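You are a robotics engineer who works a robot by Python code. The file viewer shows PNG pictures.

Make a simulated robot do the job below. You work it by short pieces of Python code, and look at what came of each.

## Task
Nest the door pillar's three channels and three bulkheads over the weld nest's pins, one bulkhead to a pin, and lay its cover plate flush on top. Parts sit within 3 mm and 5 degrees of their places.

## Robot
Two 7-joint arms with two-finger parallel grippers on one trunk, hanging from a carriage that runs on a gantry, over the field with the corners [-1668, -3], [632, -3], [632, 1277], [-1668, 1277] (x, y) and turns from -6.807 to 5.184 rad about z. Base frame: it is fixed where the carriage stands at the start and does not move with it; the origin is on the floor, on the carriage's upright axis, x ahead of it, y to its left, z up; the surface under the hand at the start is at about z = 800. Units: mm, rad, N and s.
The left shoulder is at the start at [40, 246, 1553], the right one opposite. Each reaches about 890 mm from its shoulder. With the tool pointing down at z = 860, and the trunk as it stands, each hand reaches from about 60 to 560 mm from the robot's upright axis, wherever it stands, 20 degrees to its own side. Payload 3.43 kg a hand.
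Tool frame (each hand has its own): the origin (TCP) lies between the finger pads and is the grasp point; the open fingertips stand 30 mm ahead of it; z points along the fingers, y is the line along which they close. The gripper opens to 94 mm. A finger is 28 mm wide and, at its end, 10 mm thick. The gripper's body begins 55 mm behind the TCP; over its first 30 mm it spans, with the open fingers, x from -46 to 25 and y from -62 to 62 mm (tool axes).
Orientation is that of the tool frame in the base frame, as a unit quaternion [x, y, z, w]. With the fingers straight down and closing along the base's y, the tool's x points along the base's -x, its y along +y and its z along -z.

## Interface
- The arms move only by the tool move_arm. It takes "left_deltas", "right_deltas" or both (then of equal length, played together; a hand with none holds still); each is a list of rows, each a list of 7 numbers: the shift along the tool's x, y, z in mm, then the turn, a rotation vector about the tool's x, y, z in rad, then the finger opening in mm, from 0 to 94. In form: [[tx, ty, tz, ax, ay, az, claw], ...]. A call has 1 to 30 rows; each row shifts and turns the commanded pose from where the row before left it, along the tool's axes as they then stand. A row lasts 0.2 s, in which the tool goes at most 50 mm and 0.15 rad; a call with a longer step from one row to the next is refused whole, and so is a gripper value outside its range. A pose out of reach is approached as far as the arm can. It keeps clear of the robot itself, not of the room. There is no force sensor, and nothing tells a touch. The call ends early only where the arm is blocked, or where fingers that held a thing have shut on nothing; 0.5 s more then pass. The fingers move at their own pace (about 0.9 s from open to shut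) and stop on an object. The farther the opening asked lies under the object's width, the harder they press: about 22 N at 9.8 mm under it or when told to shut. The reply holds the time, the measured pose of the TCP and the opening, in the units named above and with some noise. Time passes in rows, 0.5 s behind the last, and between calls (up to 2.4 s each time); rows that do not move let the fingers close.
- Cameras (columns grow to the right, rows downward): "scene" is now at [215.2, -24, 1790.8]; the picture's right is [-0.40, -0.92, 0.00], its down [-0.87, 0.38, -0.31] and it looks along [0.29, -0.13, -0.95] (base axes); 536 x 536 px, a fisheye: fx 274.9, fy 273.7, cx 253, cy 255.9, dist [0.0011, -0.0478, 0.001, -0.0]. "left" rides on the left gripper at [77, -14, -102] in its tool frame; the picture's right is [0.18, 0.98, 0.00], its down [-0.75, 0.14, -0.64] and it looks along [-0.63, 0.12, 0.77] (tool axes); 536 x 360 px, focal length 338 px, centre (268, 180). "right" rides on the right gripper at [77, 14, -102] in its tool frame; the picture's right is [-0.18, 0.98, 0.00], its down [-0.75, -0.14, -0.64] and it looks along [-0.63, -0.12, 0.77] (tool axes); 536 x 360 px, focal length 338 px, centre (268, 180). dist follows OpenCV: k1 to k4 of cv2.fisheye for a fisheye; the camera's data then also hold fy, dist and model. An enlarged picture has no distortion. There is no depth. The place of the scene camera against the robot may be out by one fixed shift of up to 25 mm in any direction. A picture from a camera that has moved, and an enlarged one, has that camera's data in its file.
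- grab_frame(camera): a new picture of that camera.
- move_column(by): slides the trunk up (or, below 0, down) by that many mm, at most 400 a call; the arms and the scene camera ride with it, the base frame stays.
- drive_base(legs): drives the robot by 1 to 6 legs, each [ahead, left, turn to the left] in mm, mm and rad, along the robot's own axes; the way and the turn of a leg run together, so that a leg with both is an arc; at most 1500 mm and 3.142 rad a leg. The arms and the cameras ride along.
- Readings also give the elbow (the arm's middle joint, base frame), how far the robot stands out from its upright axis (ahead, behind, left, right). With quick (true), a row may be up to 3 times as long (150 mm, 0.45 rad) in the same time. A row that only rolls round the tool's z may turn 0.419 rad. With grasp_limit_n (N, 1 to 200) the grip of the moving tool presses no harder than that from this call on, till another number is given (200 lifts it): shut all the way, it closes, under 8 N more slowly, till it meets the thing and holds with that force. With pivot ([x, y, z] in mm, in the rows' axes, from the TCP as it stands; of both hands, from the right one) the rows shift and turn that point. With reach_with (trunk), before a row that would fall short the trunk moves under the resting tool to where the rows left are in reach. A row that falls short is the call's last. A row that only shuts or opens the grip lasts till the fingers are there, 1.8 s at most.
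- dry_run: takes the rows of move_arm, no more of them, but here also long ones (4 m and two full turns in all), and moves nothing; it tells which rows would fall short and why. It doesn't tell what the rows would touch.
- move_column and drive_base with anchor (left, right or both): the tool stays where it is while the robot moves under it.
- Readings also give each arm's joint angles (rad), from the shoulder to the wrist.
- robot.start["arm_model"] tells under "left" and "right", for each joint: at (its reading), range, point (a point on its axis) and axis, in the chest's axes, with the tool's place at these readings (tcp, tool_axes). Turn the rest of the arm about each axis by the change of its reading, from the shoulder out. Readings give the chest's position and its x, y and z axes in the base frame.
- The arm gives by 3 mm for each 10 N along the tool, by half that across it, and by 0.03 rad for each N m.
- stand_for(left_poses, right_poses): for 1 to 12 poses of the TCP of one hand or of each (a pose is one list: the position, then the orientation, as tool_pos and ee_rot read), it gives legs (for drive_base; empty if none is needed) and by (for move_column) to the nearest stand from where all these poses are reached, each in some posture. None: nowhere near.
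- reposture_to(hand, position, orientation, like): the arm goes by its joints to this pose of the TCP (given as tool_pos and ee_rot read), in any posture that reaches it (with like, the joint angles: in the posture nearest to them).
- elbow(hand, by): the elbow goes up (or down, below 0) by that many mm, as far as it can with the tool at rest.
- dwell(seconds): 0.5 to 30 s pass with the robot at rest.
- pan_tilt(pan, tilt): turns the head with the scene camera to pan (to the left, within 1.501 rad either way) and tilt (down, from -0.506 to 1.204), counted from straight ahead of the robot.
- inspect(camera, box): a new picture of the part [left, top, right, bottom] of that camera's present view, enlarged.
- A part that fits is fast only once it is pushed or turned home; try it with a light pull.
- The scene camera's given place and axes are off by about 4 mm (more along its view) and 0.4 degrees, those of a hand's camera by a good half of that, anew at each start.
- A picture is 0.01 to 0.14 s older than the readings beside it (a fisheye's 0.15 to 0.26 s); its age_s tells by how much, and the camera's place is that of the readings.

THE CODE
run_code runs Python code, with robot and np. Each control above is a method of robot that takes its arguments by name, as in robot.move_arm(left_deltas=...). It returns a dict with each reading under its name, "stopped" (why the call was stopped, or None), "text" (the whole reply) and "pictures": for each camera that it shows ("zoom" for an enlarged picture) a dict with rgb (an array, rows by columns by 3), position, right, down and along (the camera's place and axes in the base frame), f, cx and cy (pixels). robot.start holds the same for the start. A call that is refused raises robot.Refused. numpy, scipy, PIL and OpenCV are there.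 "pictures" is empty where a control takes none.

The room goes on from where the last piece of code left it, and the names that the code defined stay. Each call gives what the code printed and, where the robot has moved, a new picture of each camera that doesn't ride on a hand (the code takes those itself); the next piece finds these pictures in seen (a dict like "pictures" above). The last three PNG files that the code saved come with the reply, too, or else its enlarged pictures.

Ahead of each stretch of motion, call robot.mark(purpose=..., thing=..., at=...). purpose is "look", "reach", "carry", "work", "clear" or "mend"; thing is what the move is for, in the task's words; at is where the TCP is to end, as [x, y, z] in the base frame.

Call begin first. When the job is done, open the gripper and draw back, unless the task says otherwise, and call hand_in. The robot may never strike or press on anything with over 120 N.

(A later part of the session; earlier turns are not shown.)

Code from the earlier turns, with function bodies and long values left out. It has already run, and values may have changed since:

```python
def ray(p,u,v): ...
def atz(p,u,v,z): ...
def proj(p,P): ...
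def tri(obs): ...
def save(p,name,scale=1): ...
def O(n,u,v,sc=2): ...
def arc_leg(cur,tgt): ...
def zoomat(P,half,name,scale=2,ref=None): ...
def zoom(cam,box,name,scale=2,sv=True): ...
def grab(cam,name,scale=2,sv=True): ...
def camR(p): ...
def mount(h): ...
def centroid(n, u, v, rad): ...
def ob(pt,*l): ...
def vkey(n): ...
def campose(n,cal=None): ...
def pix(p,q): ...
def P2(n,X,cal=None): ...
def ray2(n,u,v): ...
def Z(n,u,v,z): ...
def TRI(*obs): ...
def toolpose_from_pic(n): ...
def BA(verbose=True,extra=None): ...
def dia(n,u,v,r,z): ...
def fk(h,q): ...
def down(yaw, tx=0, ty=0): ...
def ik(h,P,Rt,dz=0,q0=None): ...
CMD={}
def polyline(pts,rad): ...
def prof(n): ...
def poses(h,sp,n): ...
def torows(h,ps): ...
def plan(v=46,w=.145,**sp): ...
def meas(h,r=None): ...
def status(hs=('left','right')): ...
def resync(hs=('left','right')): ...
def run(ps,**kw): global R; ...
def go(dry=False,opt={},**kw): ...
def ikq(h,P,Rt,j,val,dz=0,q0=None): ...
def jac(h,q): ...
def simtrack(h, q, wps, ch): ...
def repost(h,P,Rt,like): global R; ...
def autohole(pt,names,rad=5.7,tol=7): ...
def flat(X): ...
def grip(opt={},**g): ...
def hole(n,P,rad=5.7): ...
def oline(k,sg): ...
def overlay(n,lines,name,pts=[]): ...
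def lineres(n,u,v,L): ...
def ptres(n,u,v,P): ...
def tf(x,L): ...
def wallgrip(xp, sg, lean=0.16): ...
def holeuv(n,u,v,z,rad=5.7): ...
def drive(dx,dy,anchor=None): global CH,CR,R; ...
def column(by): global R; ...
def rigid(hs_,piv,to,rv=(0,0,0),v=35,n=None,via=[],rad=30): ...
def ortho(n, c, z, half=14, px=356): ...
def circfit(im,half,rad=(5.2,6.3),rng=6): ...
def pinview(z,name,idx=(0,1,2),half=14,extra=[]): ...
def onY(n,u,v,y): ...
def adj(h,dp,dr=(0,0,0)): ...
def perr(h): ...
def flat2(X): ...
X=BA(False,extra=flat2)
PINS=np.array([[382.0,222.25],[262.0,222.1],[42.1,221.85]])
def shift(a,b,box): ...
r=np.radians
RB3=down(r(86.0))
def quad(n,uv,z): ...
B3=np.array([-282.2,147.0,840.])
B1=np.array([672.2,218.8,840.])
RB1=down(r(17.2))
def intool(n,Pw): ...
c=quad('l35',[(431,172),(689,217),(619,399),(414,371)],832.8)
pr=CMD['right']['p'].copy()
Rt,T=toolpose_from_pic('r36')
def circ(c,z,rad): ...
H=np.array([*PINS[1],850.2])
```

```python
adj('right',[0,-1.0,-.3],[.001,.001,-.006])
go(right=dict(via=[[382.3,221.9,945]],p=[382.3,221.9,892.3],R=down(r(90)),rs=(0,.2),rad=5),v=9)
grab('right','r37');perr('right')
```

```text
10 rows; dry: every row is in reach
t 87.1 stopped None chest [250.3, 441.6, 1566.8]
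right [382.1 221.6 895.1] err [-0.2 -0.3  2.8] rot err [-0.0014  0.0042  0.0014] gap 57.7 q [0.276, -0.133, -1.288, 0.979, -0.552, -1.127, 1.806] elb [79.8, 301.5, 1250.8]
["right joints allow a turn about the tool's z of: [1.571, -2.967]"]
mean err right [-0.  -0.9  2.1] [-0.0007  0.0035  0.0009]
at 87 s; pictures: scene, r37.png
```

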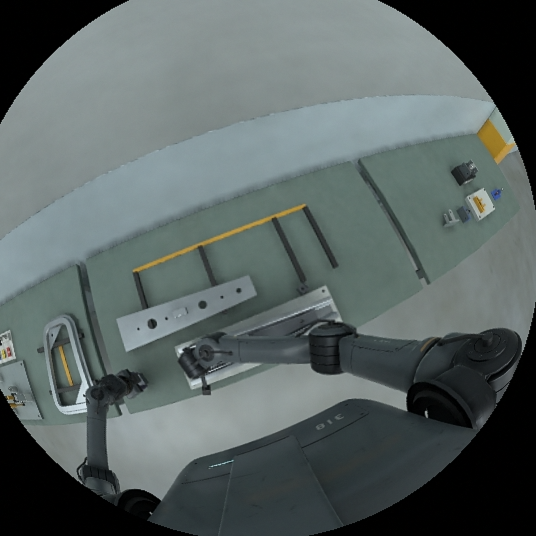

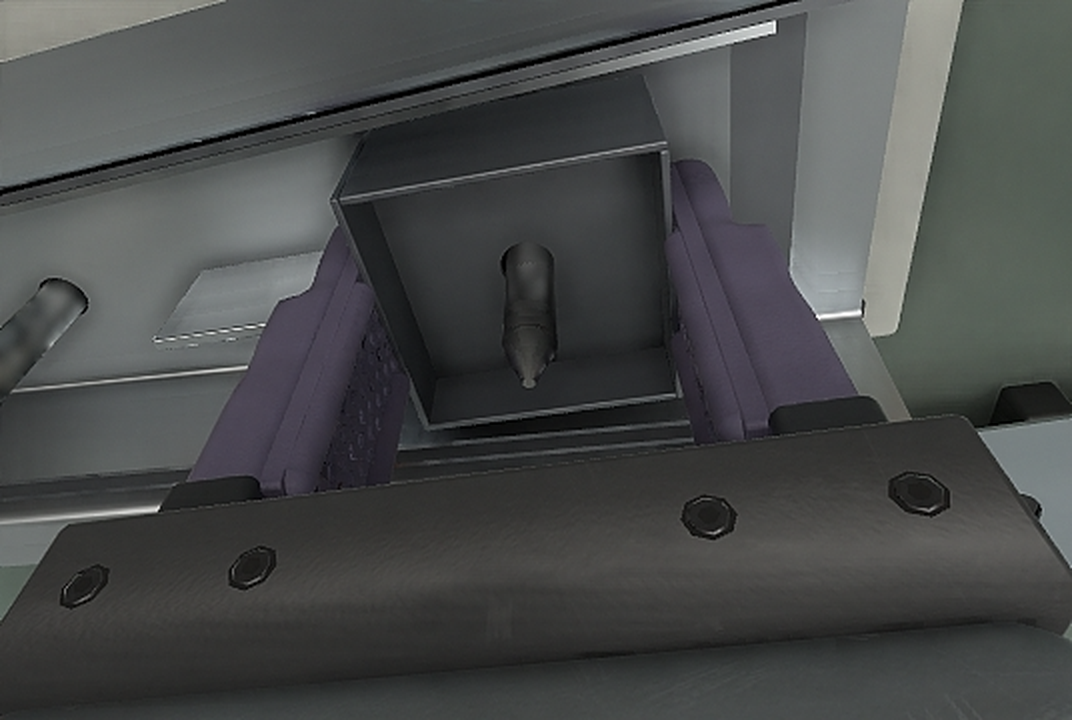

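```python
pr=CMD['right']['p'].copy()
robot.mark(purpose='clear',thing='largest bulkhead',at=(pr+[0,0,65]).tolist())
grip(right=64);perr('right');grab('right','r38',sv=False)
adj('left',[0,.2,.2],[.001,-.001,.0005]);pl=CMD['left']['p'].copy()
B2=np.array([-18.7,115.4,847.]);RB2=down(r(114.6))
robot.mark(purpose='carry',thing='medium bulkhead',at=[262,222,895])
go(right=dict(via=[pr+[0,0,68],[150,161,948]],p=B2+[0,0,50],R=RB2,g=43,gs=(.25,1),rs=(.16,1),rad=[22,80]),
   left=dict(via=[pl+[-5,0,128]],p=[262,222.1,958],R=down(r(90)),rs=(.05,.97),rad=70))
grab('right','r39');grab('left','l39');zoomat([212,222,870],90,'h5');perr('right');perr('left')
```

```text
t 87.9 stopped None chest [250.3, 441.5, 1566.7]
right [381.8 221.2 892.8] err [-0.5 -0.7  0.5] rot err [-0.0014  0.0042  0.    ] gap 63.8 q [0.276, -0.134, -1.292, 0.974, -0.548, -1.124, 1.805] elb [81.6, 300.8, 1251.2]
["right joints allow a turn about the tool's z of: [1.571, -2.967]"]
mean err right [-0.2 -1.   0.4] [-0.0012  0.0032  0.0006]
14 rows; dry: every row is in reach
t 91.3 stopped None chest [250.3, 441.5, 1566.5]
right [-19.3 111.6 899.5] err [-0.6 -3.8  2.5] rot err [-0.0044  0.0005  0.0037] gap 42.7 q [0.22, 0.693, -0.902, 1.403, -0.864, -0.752, 1.216] elb [-190.8, 317.1, 1302.8]
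left [262.6 223.4 958.8] err [0.6 1.3 0.8] rot err [-0.      0.0028  0.0014] gap 45.6 q [-0.14, 0.213, -0.89, 1.682, -0.178, -1.428, 1.07] elb [544.7, 435.7, 1230.9]
["left joints allow a turn about the tool's z of: [6.283, -2.967]", "right joints allow a turn about the tool's z of: [4.189, -5.061]"]
mean err right [-0.9 -3.4  2.2] [-0.0029  0.0026  0.0044]
mean err left [0.8 1.4 0.6] [0.0013 0.0004 0.002 ]
at 91 s; pictures: scene, r39.png, l39.png, h5.png
```

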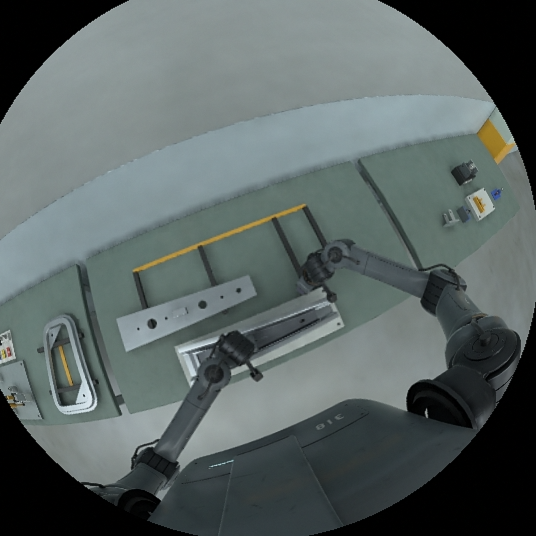

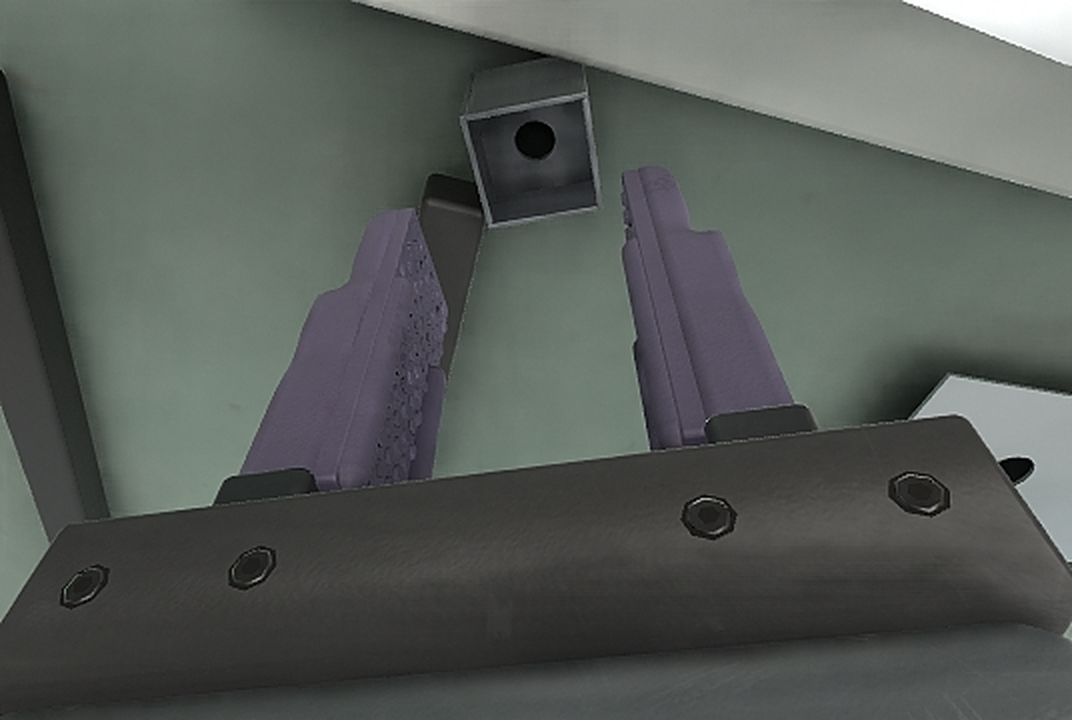

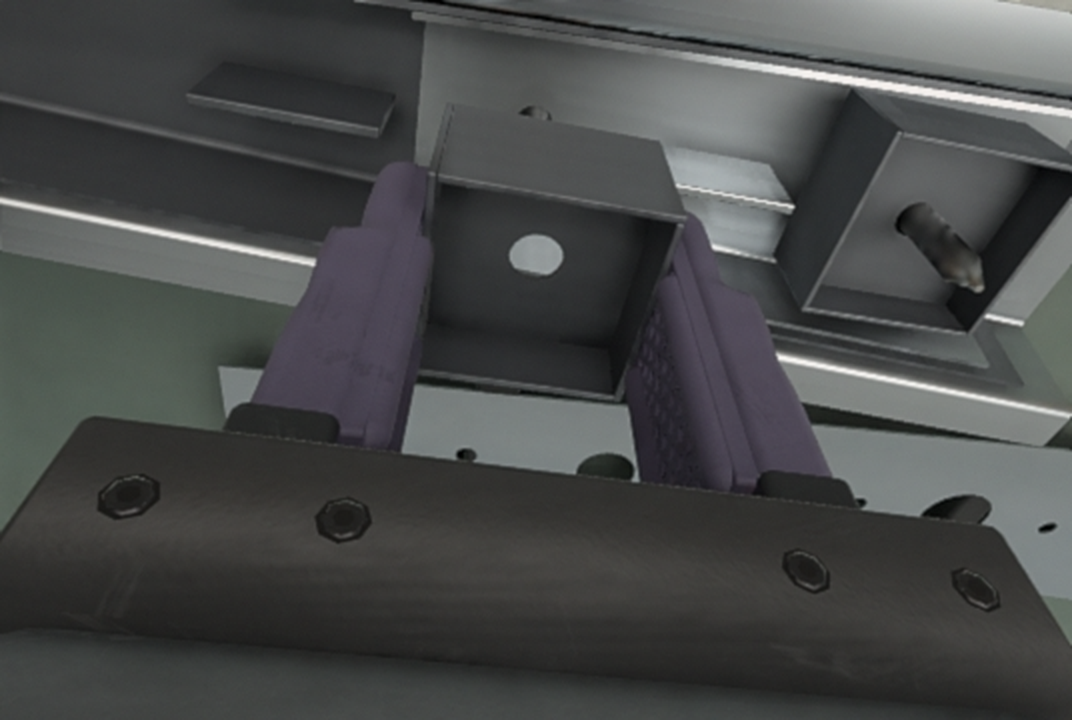

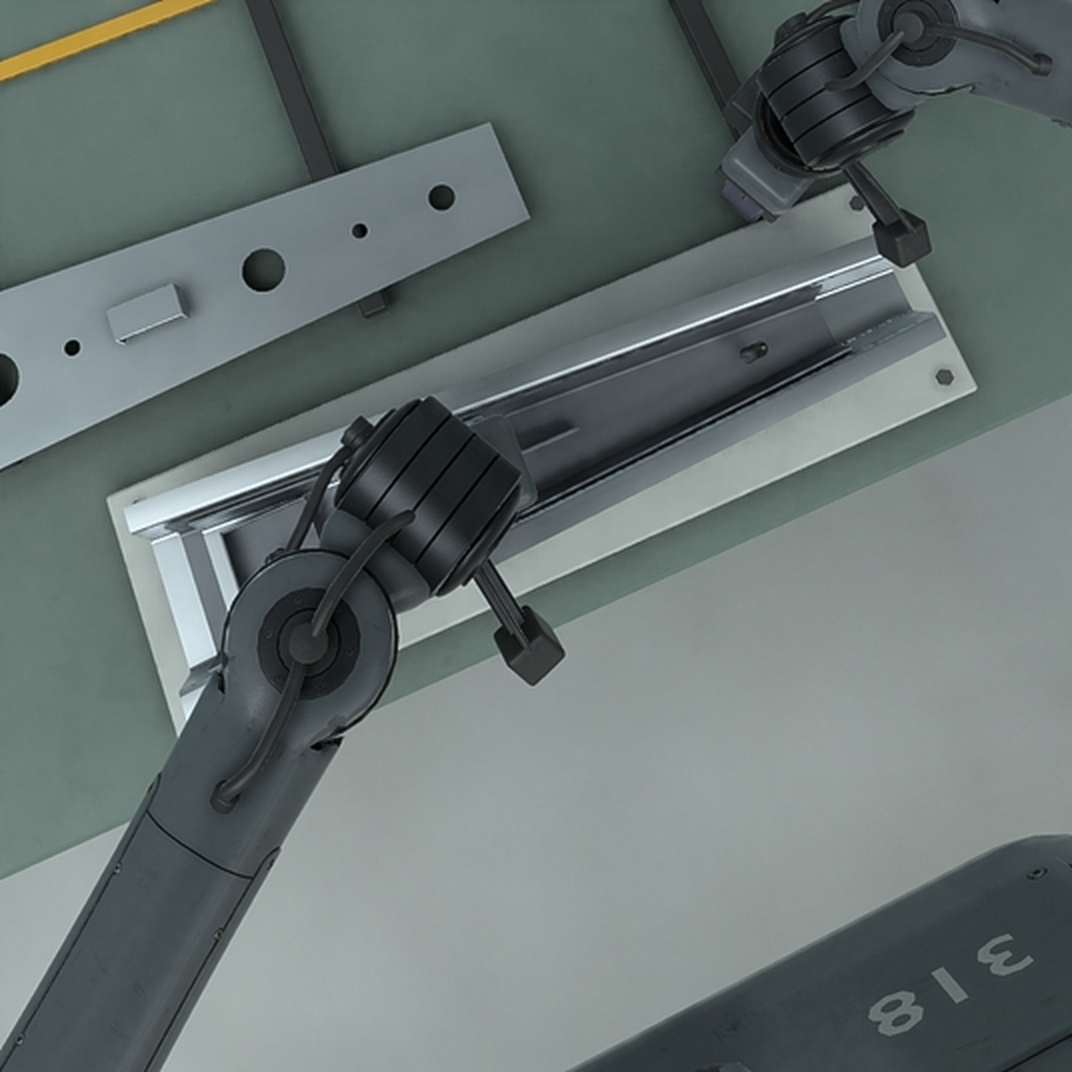

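```python
grab('left','l40',sv=False);grab('right','r40',sv=False);perr('right');perr('left')
for n in('l39','l40','r39','r40'):print(n,toolpose_from_pic(n)[1].round(1))
T=toolpose_from_pic('l40')[1]
print('tip1',Z('l39',980,289,910),'hole',Z('l39',536,258,T[2]-23.5),'base top',Z('l39',536,106,854.5))
overlay('l40',[oline('F',-1)+H,oline('T',-1)+H,circ(PINS[1],854.5,5.7),circ(PINS[1],T[2]-23.5,5.7)],'o1',[[*PINS[0],910]])
c=quad('r39',[(459,117),(588,93),(601,208),(489,228)],833.2);print(holeuv('r39',534,139,817.2))
print('bar',Z('r39',425,197,820),Z('r39',480,207,820),Z('r19',912,248,820),Z('r19',925,318,820),'plate',Z('r39',352,1,814),Z('r39',1070,196,814),Z('r19',748,100,814))
def foot(G,Rt,op):
    return [[G+Rt@[a,sg*b,30] for a,b in((-14,op/2),(14,op/2),(14,op/2+10),(-14,op/2+10),(-14,op/2))] for sg in(1,-1)]
overlay('r40',foot(B2,RB2,42)+[[X['B2'+k] for k in 'abcda']],'o2')
```

```text
mean err right [-0.9 -3.4  2.2] [-0.0029  0.0026  0.0044]
mean err left [0.8 1.4 0.6] [0.0013 0.0004 0.002 ]
l39 [263.1 223.6 958.4]
l40 [263.1 223.6 958.4]
r39 [-19.8 112.4 898.8]
r40 [-19.8 112.4 898.8]
tip1 [383.39335641 221.26405957 910.        ] hole [263.24087893 223.76873693 934.92902344] base top [262.76362745 227.43746972 854.5       ]
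r39 centre [-19.51 115.41 833.2 ] sides [32.1 30.9 31.2 31.4] angles [25.  23.9 25.8 25.6]
(array([-19.72, 115.84, 817.2 ]), array([534.1 , 138.88,   0.97]))
bar [-46.22975409  92.34820848 820.        ] [-30.2110087  93.2382855 820.       ] [-20.00344851  97.34476887 820.        ] [-44.3932815   91.35100723 820.        ] plate [-71.94714587 137.2086975  814.        ] [139.1160098  137.78044966 814.        ] [ 24.74972785 137.10764934 814.        ]
at 91 s; pictures: o1.png, o2.png
```

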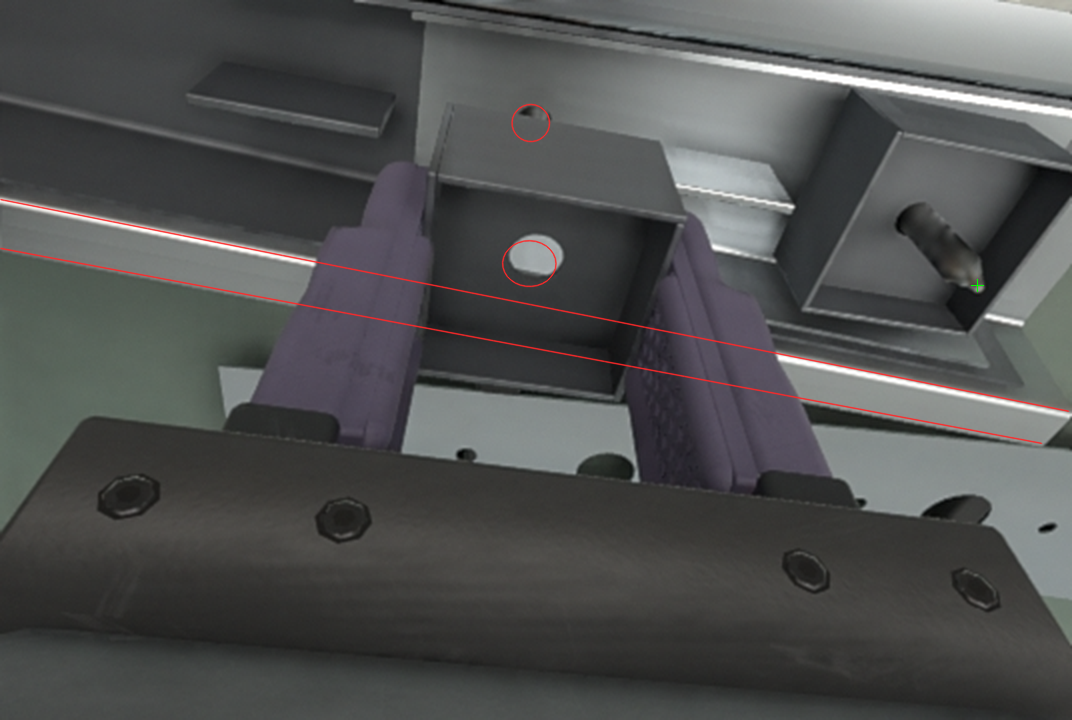

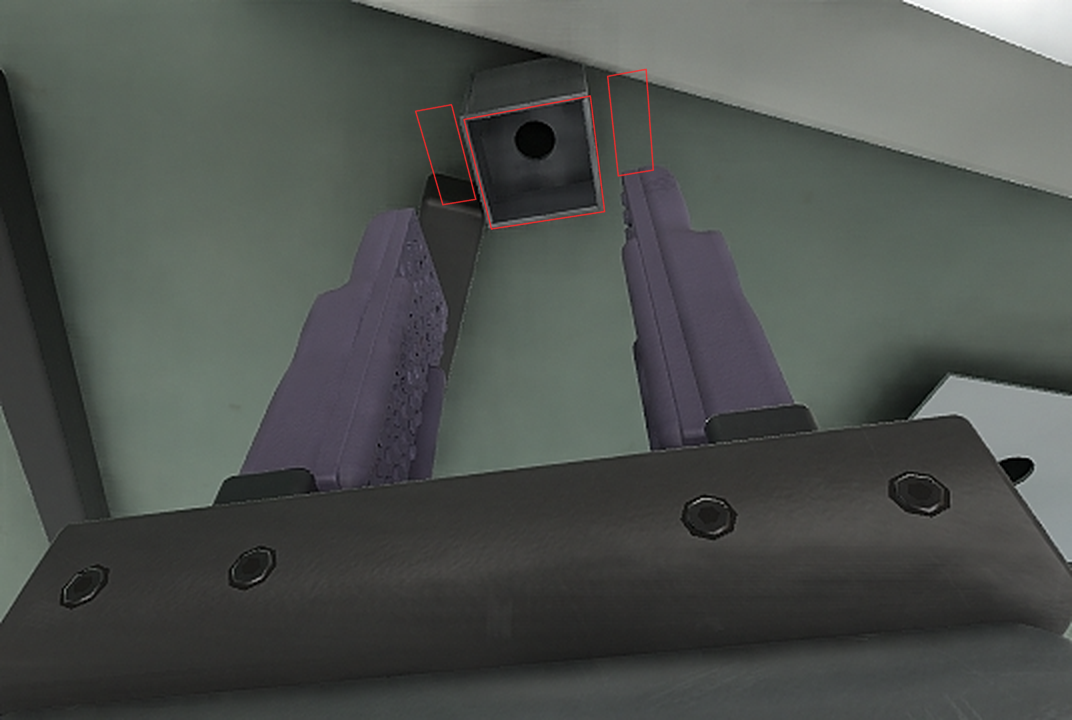

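```python
adj('left',[.8,1.4,.5],[.001,0,.0015]);adj('right',[-.8,-3.0,1.8],[-.002,.0025,.003])
RB2=down(r(115));B2=np.array([-19.4,115.5,851.5])+1.5*RB2[:,0]
go(left=dict(via=[[262.5,221.7,946]],p=[262.5,221.7,894.6],R=down(r(90)),rs=(0,.2),rad=5),
   right=dict(via=[B2+[0,0,30]],p=B2,R=RB2,rs=(0,.3),rad=8),v=9)
grab('left','l41');grab('right','r41');perr('right');perr('left')
```

```text
10 rows; dry: every row is in reach
t 93.7 stopped None chest [251.1, 442.8, 1566.3]
left [262.7 219.5 895.4] err [ 0.2 -2.2  0.8] rot err [0.0028 0.     0.0014] gap 45.6 q [-0.066, 0.182, -0.942, 1.438, -0.175, -1.251, 1.103] elb [534.8, 410.5, 1228.1]
right [-18.1 117.5 850.8] err [ 1.9  0.6 -0.7] rot err [-0.0044  0.0005 -0.0033] gap 42.7 q [0.227, 0.618, -0.962, 1.223, -0.712, -0.688, 1.084] elb [-170.1, 310.8, 1287.0]
["left joints allow a turn about the tool's z of: [6.109, -2.094]", "right joints allow a turn about the tool's z of: [4.014, -5.061]"]
mean err right [ 2.1  0.8 -0.8] [-0.0032  0.0011 -0.0037]
mean err left [-0.5 -1.8  1. ] [ 0.004  -0.0001  0.0013]
at 94 s; pictures: scene, l41.png, r41.png
```

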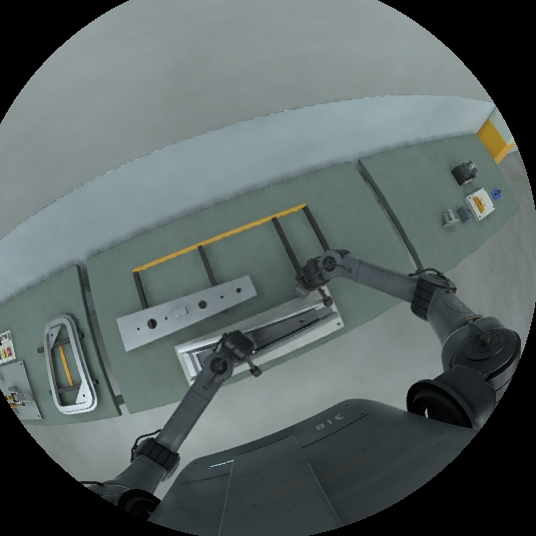

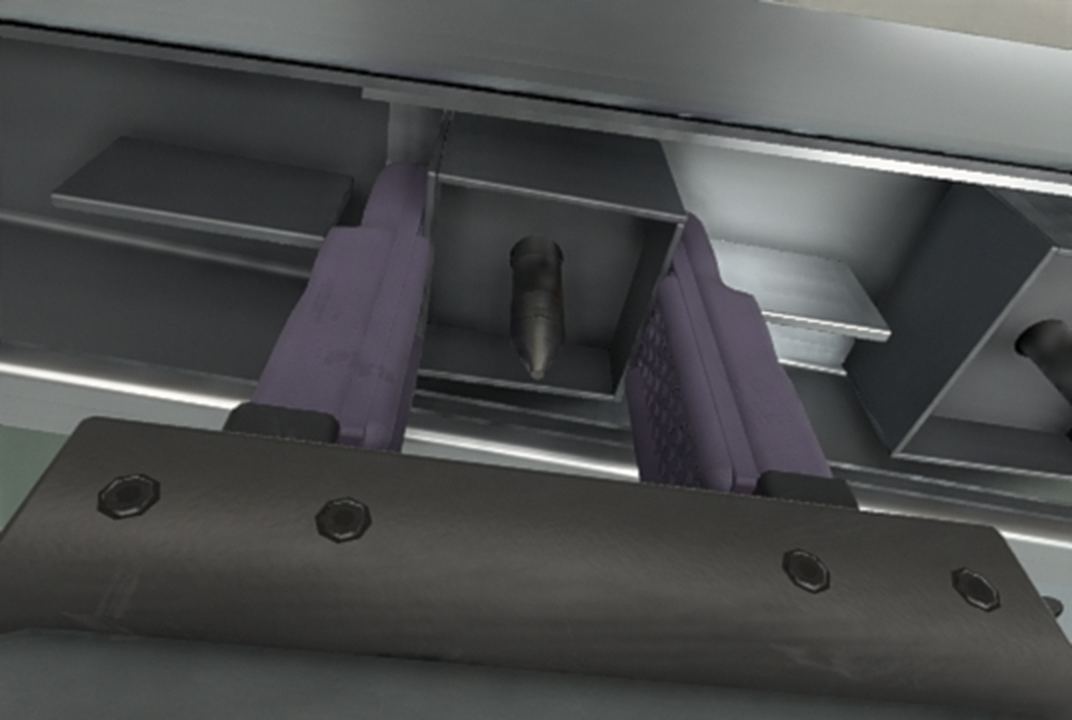

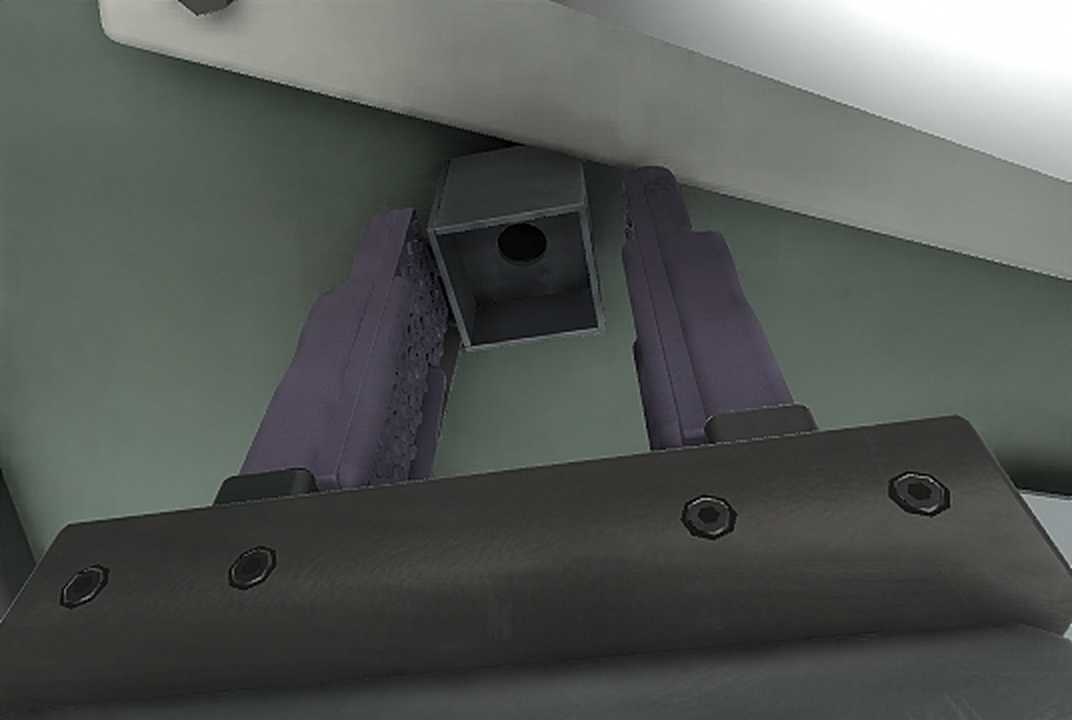

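```python
adj('right',[2.0,.8,-.7],[-.002,.001,-.003])
pl=CMD['left']['p'].copy()
robot.mark(purpose='reach',thing='smallest bulkhead',at=B2.tolist())
run({'left':[(pl,CMD['left']['R'],52)]*3,'right':[(B2,RB2,0)]*3})
grab('left','l42');grab('right','r42');perr('right');perr('left')
print('handle',TRI(('r31',150,364),('g3',224,182)),TRI(('r31',206,444),('g3',123,222)),TRI(('r31',100,370),('g3',208,135)),Z('r31',169,334,820.9),Z('r31',122,339,820.9),Z('r31',221,410,820.9))
```

```text
t 94.8 stopped None chest [251.0, 442.5, 1566.3]
left [262.9 219.  896.1] err [ 0.4 -2.7  1.5] rot err [0.0014 0.0014 0.0014] gap 52.2 q [-0.066, 0.182, -0.939, 1.438, -0.176, -1.251, 1.101] elb [534.8, 410.5, 1228.1]
right [-20.2 116.8 852.1] err [-0.2 -0.1  0.6] rot err [ 0.0044 -0.0005  0.0028] gap 31.1 q [0.232, 0.62, -0.958, 1.218, -0.73, -0.682, 1.08] elb [-169.4, 309.5, 1288.3]
["left joints allow a turn about the tool's z of: [6.109, -2.094]", "right joints allow a turn about the tool's z of: [4.014, -5.061]"]
mean err right [-0.4 -0.4  0.5] [ 0.0047 -0.0006  0.0036]
mean err left [ 0.2 -2.5  0.8] [ 0.0022 -0.      0.0015]
handle [398.2299453   44.22956264 840.30152286] [446.86298056  44.16591777 841.61708396] [398.54543263  20.30792853 838.92908066] [397.81250863  44.92705565 820.9       ] [396.59779989  22.89023682 820.9       ] [445.65141366  45.13371736 820.9       ]
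at 95 s; pictures: scene, l42.png, r42.png
```

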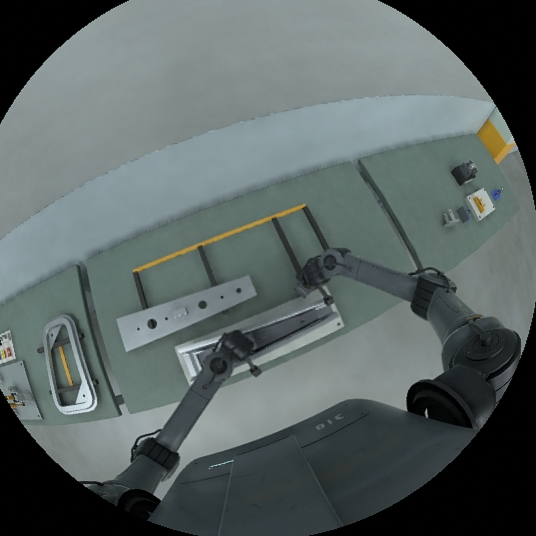

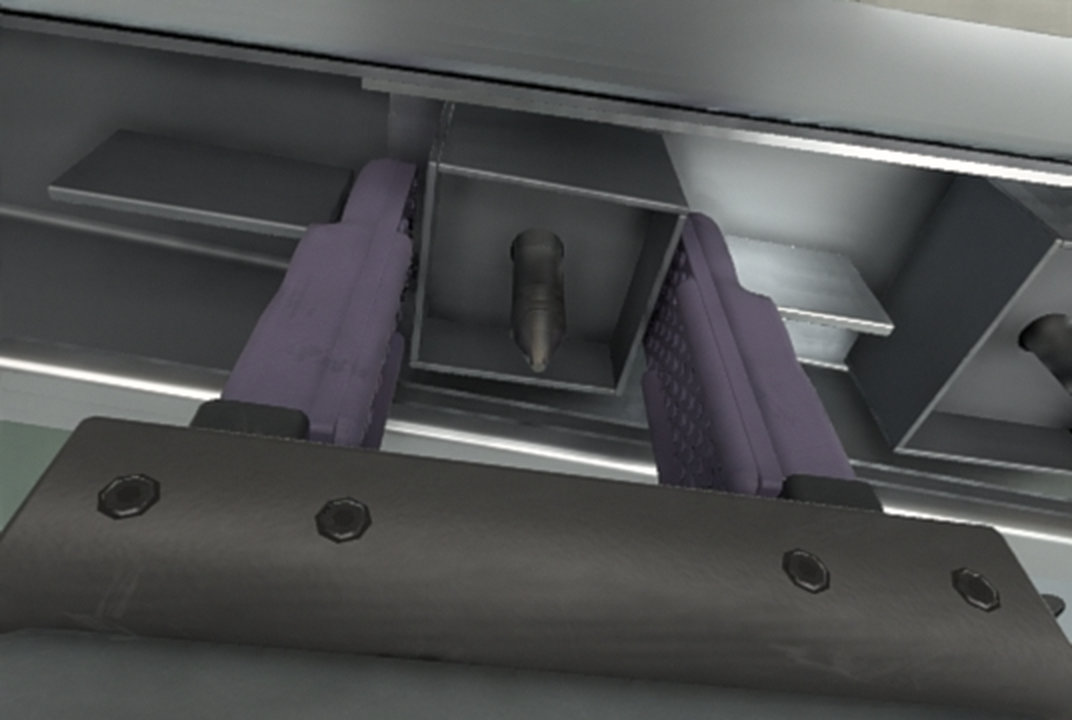

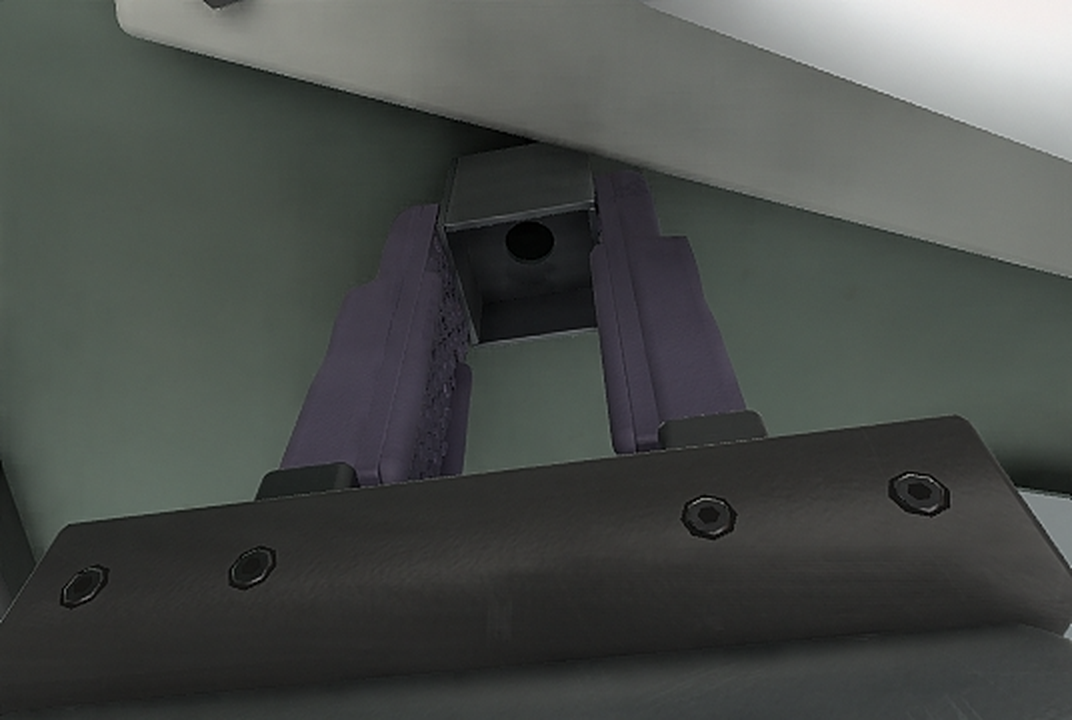

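```python
ih=intool('r42',Z('r42',530,243,817.2));print(ih)
adj('left',[.1,-2.2,.8],[.002,0,.001]);adj('right',[-.3,-.3,.4],[.002,0,.002])
pl=CMD['left']['p'].copy();pr=CMD['right']['p'].copy()
GC=np.array([422,32.3,853.7])
robot.mark(purpose='carry',thing='smallest bulkhead',at=[42,223,905])
go(left=dict(via=[pl+[0,0,68],[350,118,946]],p=GC+[0,0,50],R=down(r(90)),g=68,gs=(.25,1),rs=(.2,1),rad=[22,60]),
   right=dict(via=[pr+[0,-2,126]],p=[42.1,221.85-ih[0],970],R=down(r(90)),rs=(.2,.97),rad=42),v=40)
grab('right','r43');grab('left','l43');zoomat([212,222,870],90,'h6');perr('right');perr('left')
```

```text
[-2.32383486  0.00151245 34.72877692]
11 rows; dry: every row is in reach
t 97.5 stopped None chest [251.0, 442.6, 1566.1]
left [422.4  32.6 904.8] err [0.4 0.3 1.1] rot err [0.     0.0057 0.    ] gap 68.2 q [0.101, 0.12, -0.312, 1.204, -0.459, -1.229, 0.719] elb [529.0, 346.4, 1234.1]
right [ 40.9 224.7 969.7] err [-1.2  0.5 -0.3] rot err [-0.0028 -0.      0.0071] gap 31.1 q [-0.065, 0.754, -0.785, 1.897, -1.016, -1.033, 1.916] elb [-209.1, 388.2, 1301.4]
["left joints allow a turn about the tool's z of: [5.76, -2.094]", "right joints allow a turn about the tool's z of: [3.665, -5.76]"]
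mean err right [-1.   0.6  0.3] [-0.0023 -0.0001  0.0071]
mean err left [0.  0.6 0.4] [-0.0005  0.0052 -0.0009]
at 97 s; pictures: scene, r43.png, l43.png, h6.png
```

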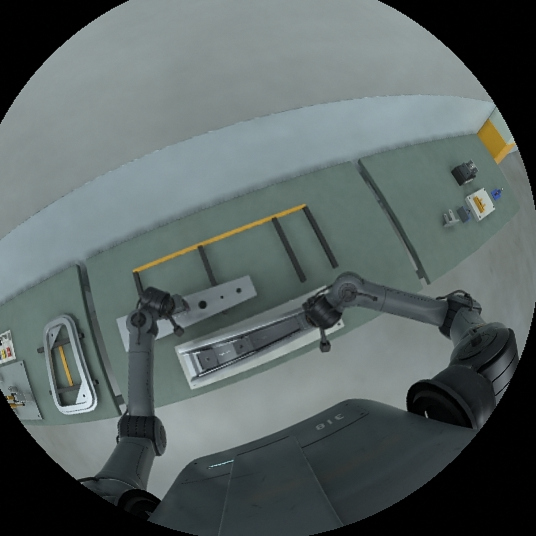

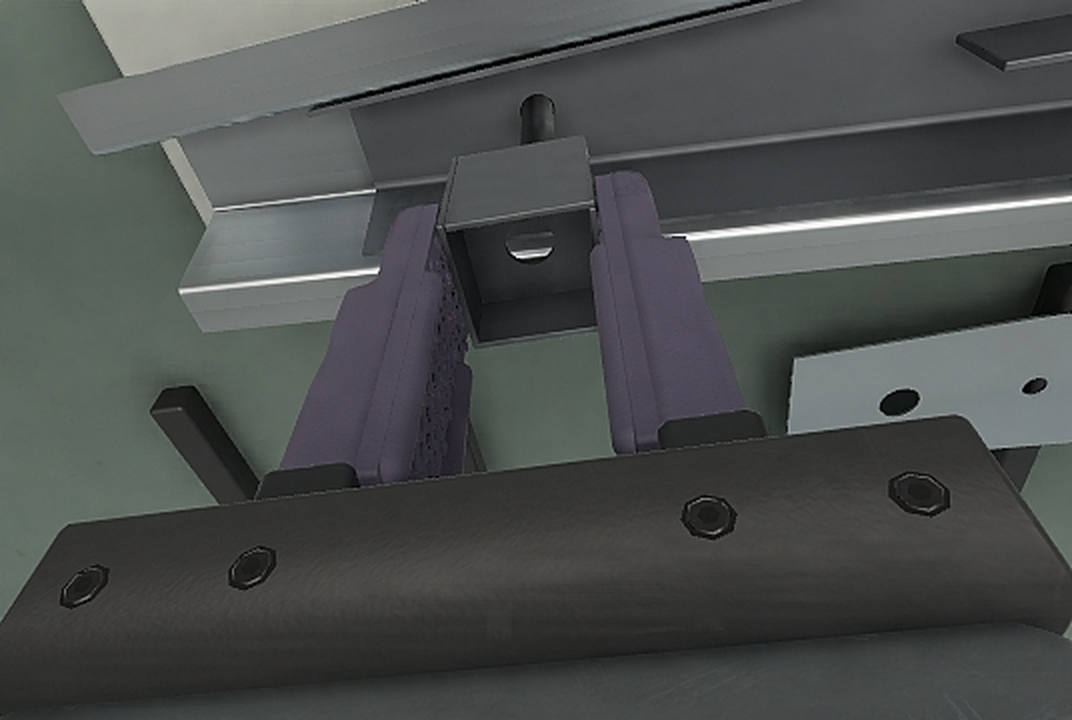

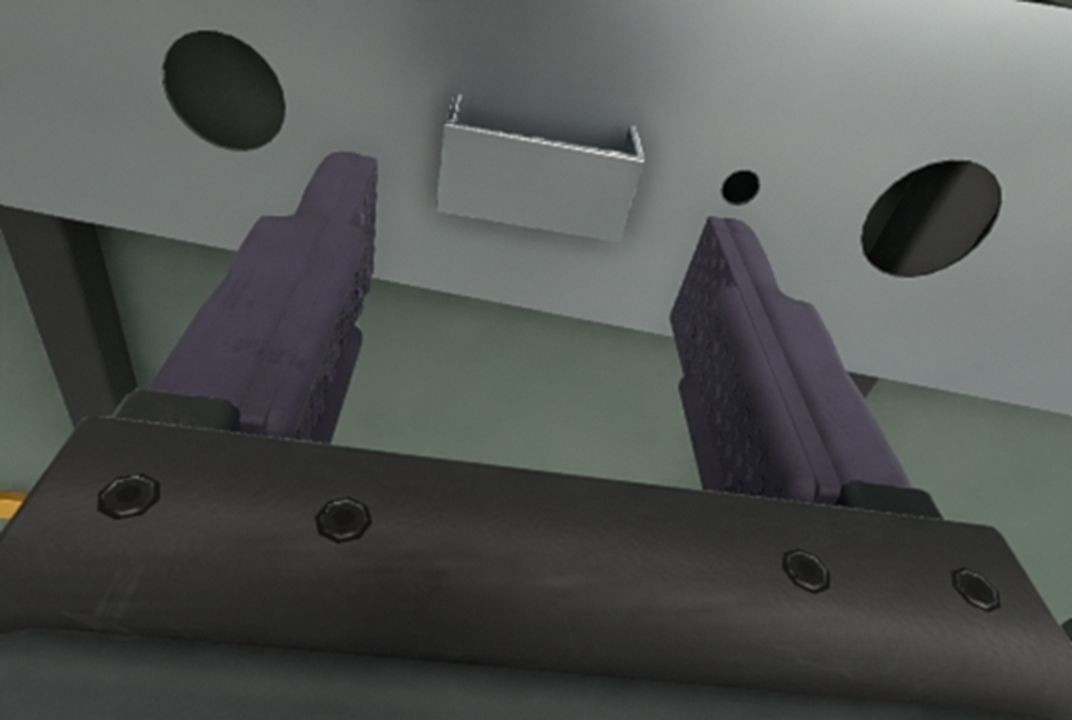

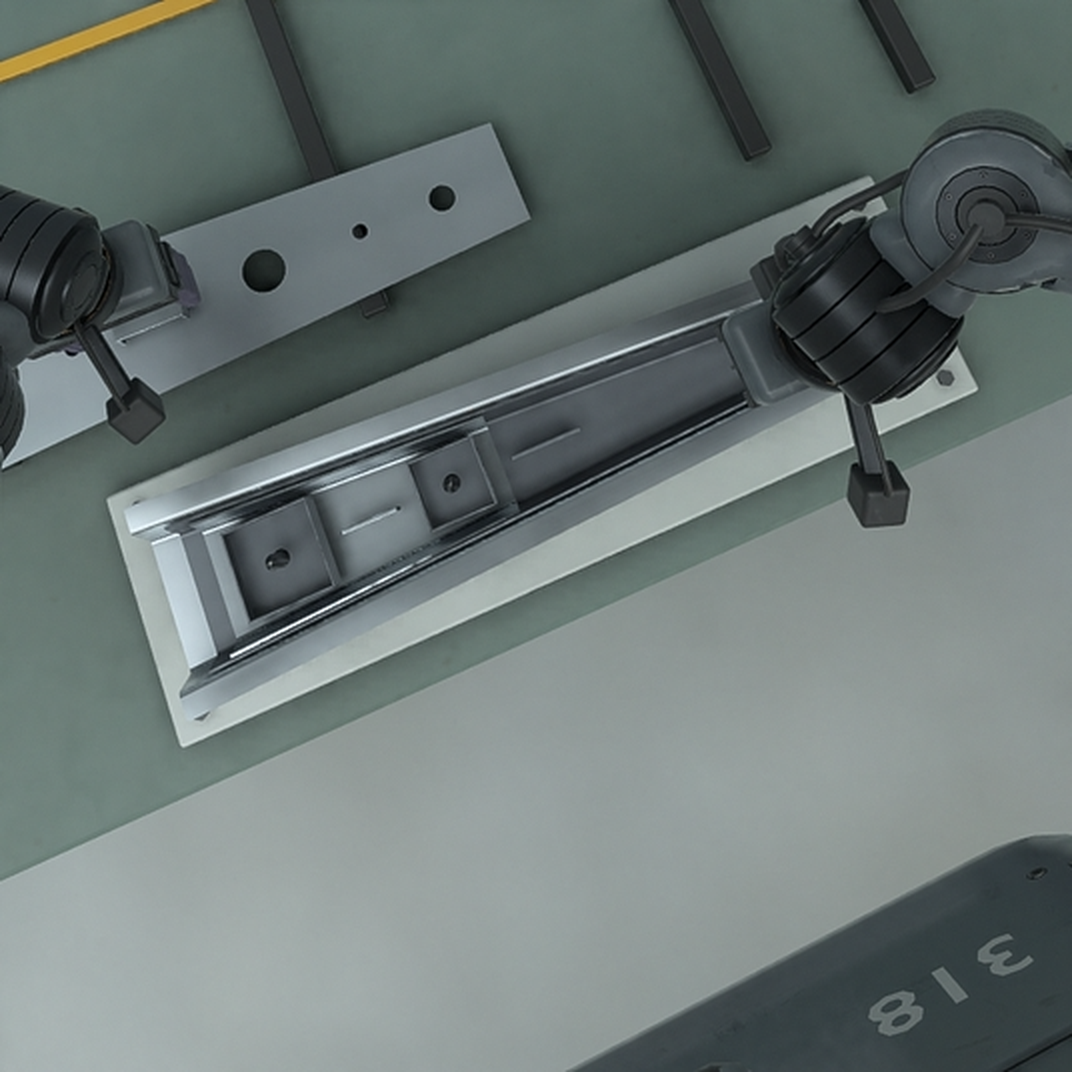

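```python
grab('left','l44',sv=False);grab('right','r44',sv=False);perr('right');perr('left')
T=toolpose_from_pic('r43')[1];print(T,toolpose_from_pic('r44')[1])
print('pin base',Z('r43',537.5,111,852.8),'hole',Z('r43',530,243,T[2]-34.7),'ends',Z('r43',58,96,891.5),Z('r43',203,332,891.5))
overlay('r43',[oline('F',-1)+H,oline('F',1)+H,circ(PINS[2],852.8,5.7),circ(PINS[2],T[2]-34.7,5.7)],'o1')
c=quad('l43',[(445,124),(644,159),(622,242),(437,211)],840.3);print(holeuv('l43',740,187,820.9),holeuv('l43',224,90,820.9,16.5),X['cvH2'],X['cvB'])
zoomat([321,223,870],38,'h7');im=ortho('h7',[327,222],887,110,1100);save(im[250:850],'h8')
```

```text
mean err right [-1.   0.6  0.3] [-0.0023 -0.0001  0.0071]
mean err left [0.  0.6 0.4] [-0.0005  0.0052 -0.0009]
[ 41.26539009 224.91125878 970.93964479] [ 41.26539009 224.91125878 970.93964479]
pin base [ 43.35629132 222.2585066  852.8       ] hole [ 41.29266763 222.53713799 936.23964479] ends [-77.48976732 261.82203582 891.5       ] [-77.98077587 182.60065063 891.5       ]
l43 centre [422.52  30.87 840.3 ] sides [50.3 24.2 50.9 23.8] angles [0.4 2.  0.  0.5]
(array([481.88,  32.22, 820.9 ]), array([740.2 , 187.11,   0.84])) (array([337.13,  33.11, 820.9 ]), array([223.33,  90.15,   0.78])) [481.98162762  32.39908065 820.8657579 ] [337.13865795  32.17870935 820.85130912]
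at 97 s; pictures: o1.png, h7.png, h8.png
```

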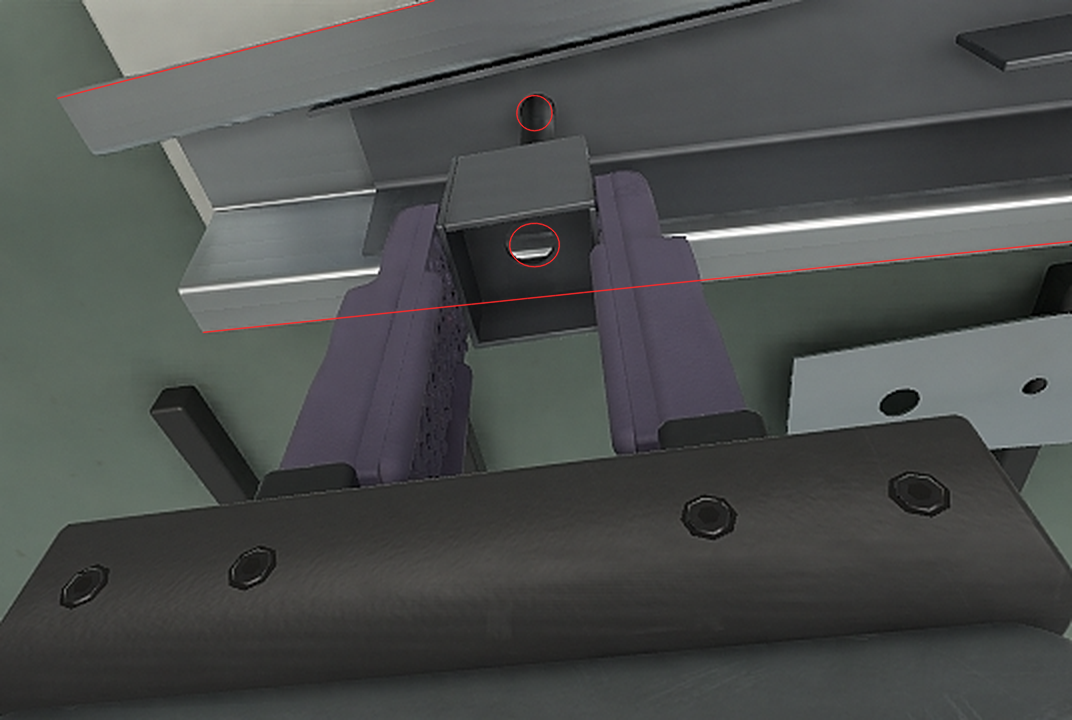

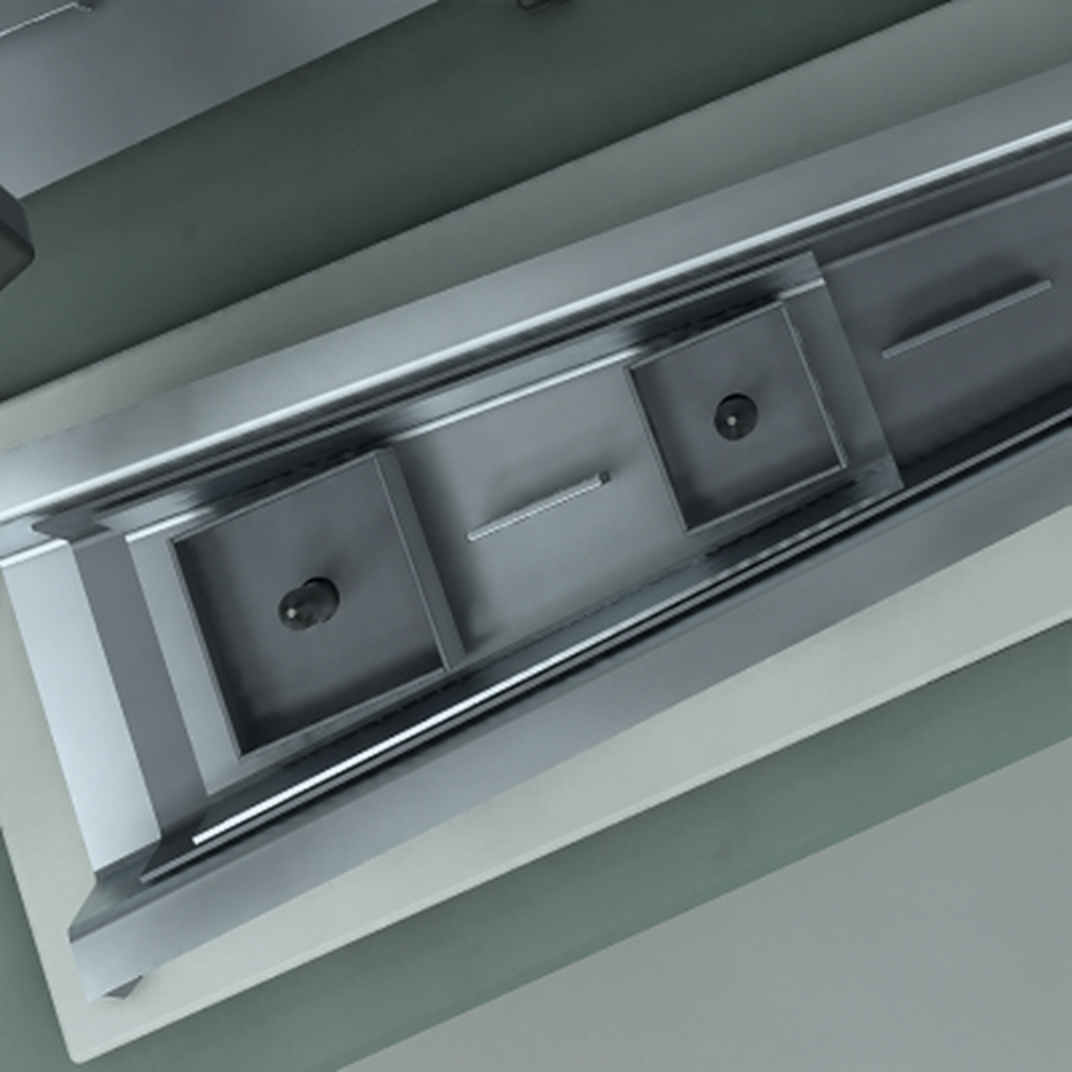

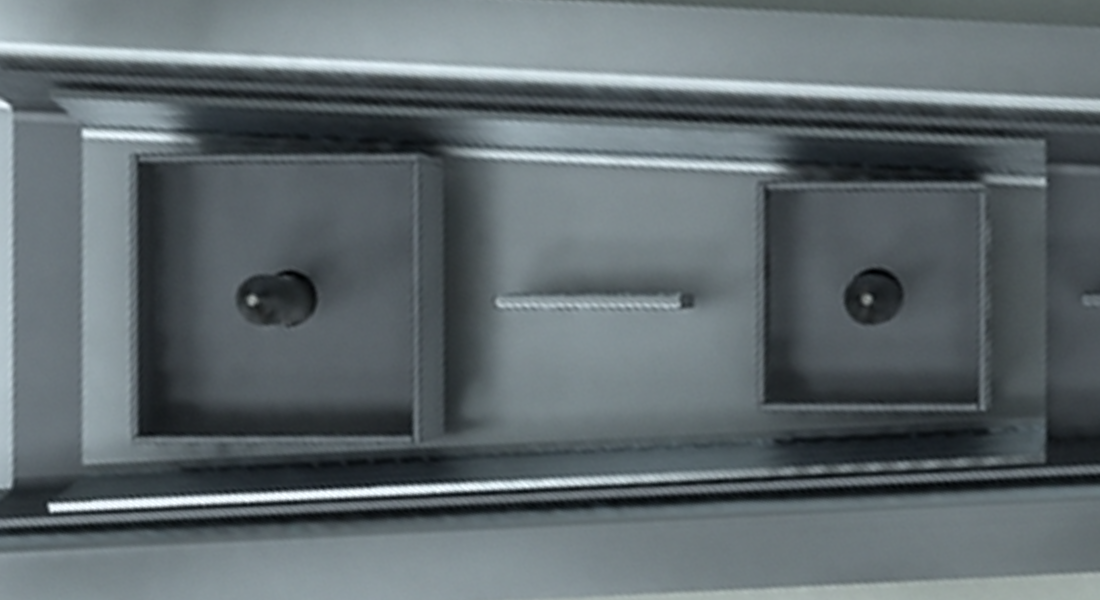

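```python
adj('right',[-1,.6,.3],[-.001,0,.005]);adj('left',[0,.5,.4],[0,.003,-.001])
pr=CMD['right']['p'].copy();T=np.array([pr[0]+1.5,pr[1]-.4,904.])
GC=np.array([422.1,32.0,853.7])
go(right=dict(via=[T+[0,0,54]],p=T,R=down(r(90)),rs=(0,.2),rad=5),left=dict(p=GC,R=down(r(90)),g=64,rs=(0,.3)),v=9)
grab('right','r45');grab('left','l45');perr('right');perr('left')
```

```text
10 rows; dry: every row is in reach
t 99.8 stopped None chest [250.8, 442.5, 1566.3]
right [ 42.6 224.6 906.3] err [0.  0.2 2.3] rot err [-0.0014 -0.0014  0.0028] gap 31.1 q [-0.033, 0.703, -0.916, 1.684, -0.691, -0.956, 1.66] elb [-193.4, 387.3, 1293.3]
left [421.7  31.1 852.9] err [-0.4 -0.9 -0.8] rot err [0.     0.0057 0.    ] gap 64.3 q [0.19, 0.106, -0.4, 0.942, -0.356, -1.047, 0.674] elb [520.8, 314.4, 1239.6]
["left joints allow a turn about the tool's z of: [5.585, -1.745]", "right joints allow a turn about the tool's z of: [3.316, -5.76]"]
mean err right [0.6 0.3 1.9] [-0.0008 -0.0003  0.0016]
mean err left [-0.5 -0.8 -1.9] [-0.0006  0.0055  0.001 ]
at 100 s; pictures: scene, r45.png, l45.png
```

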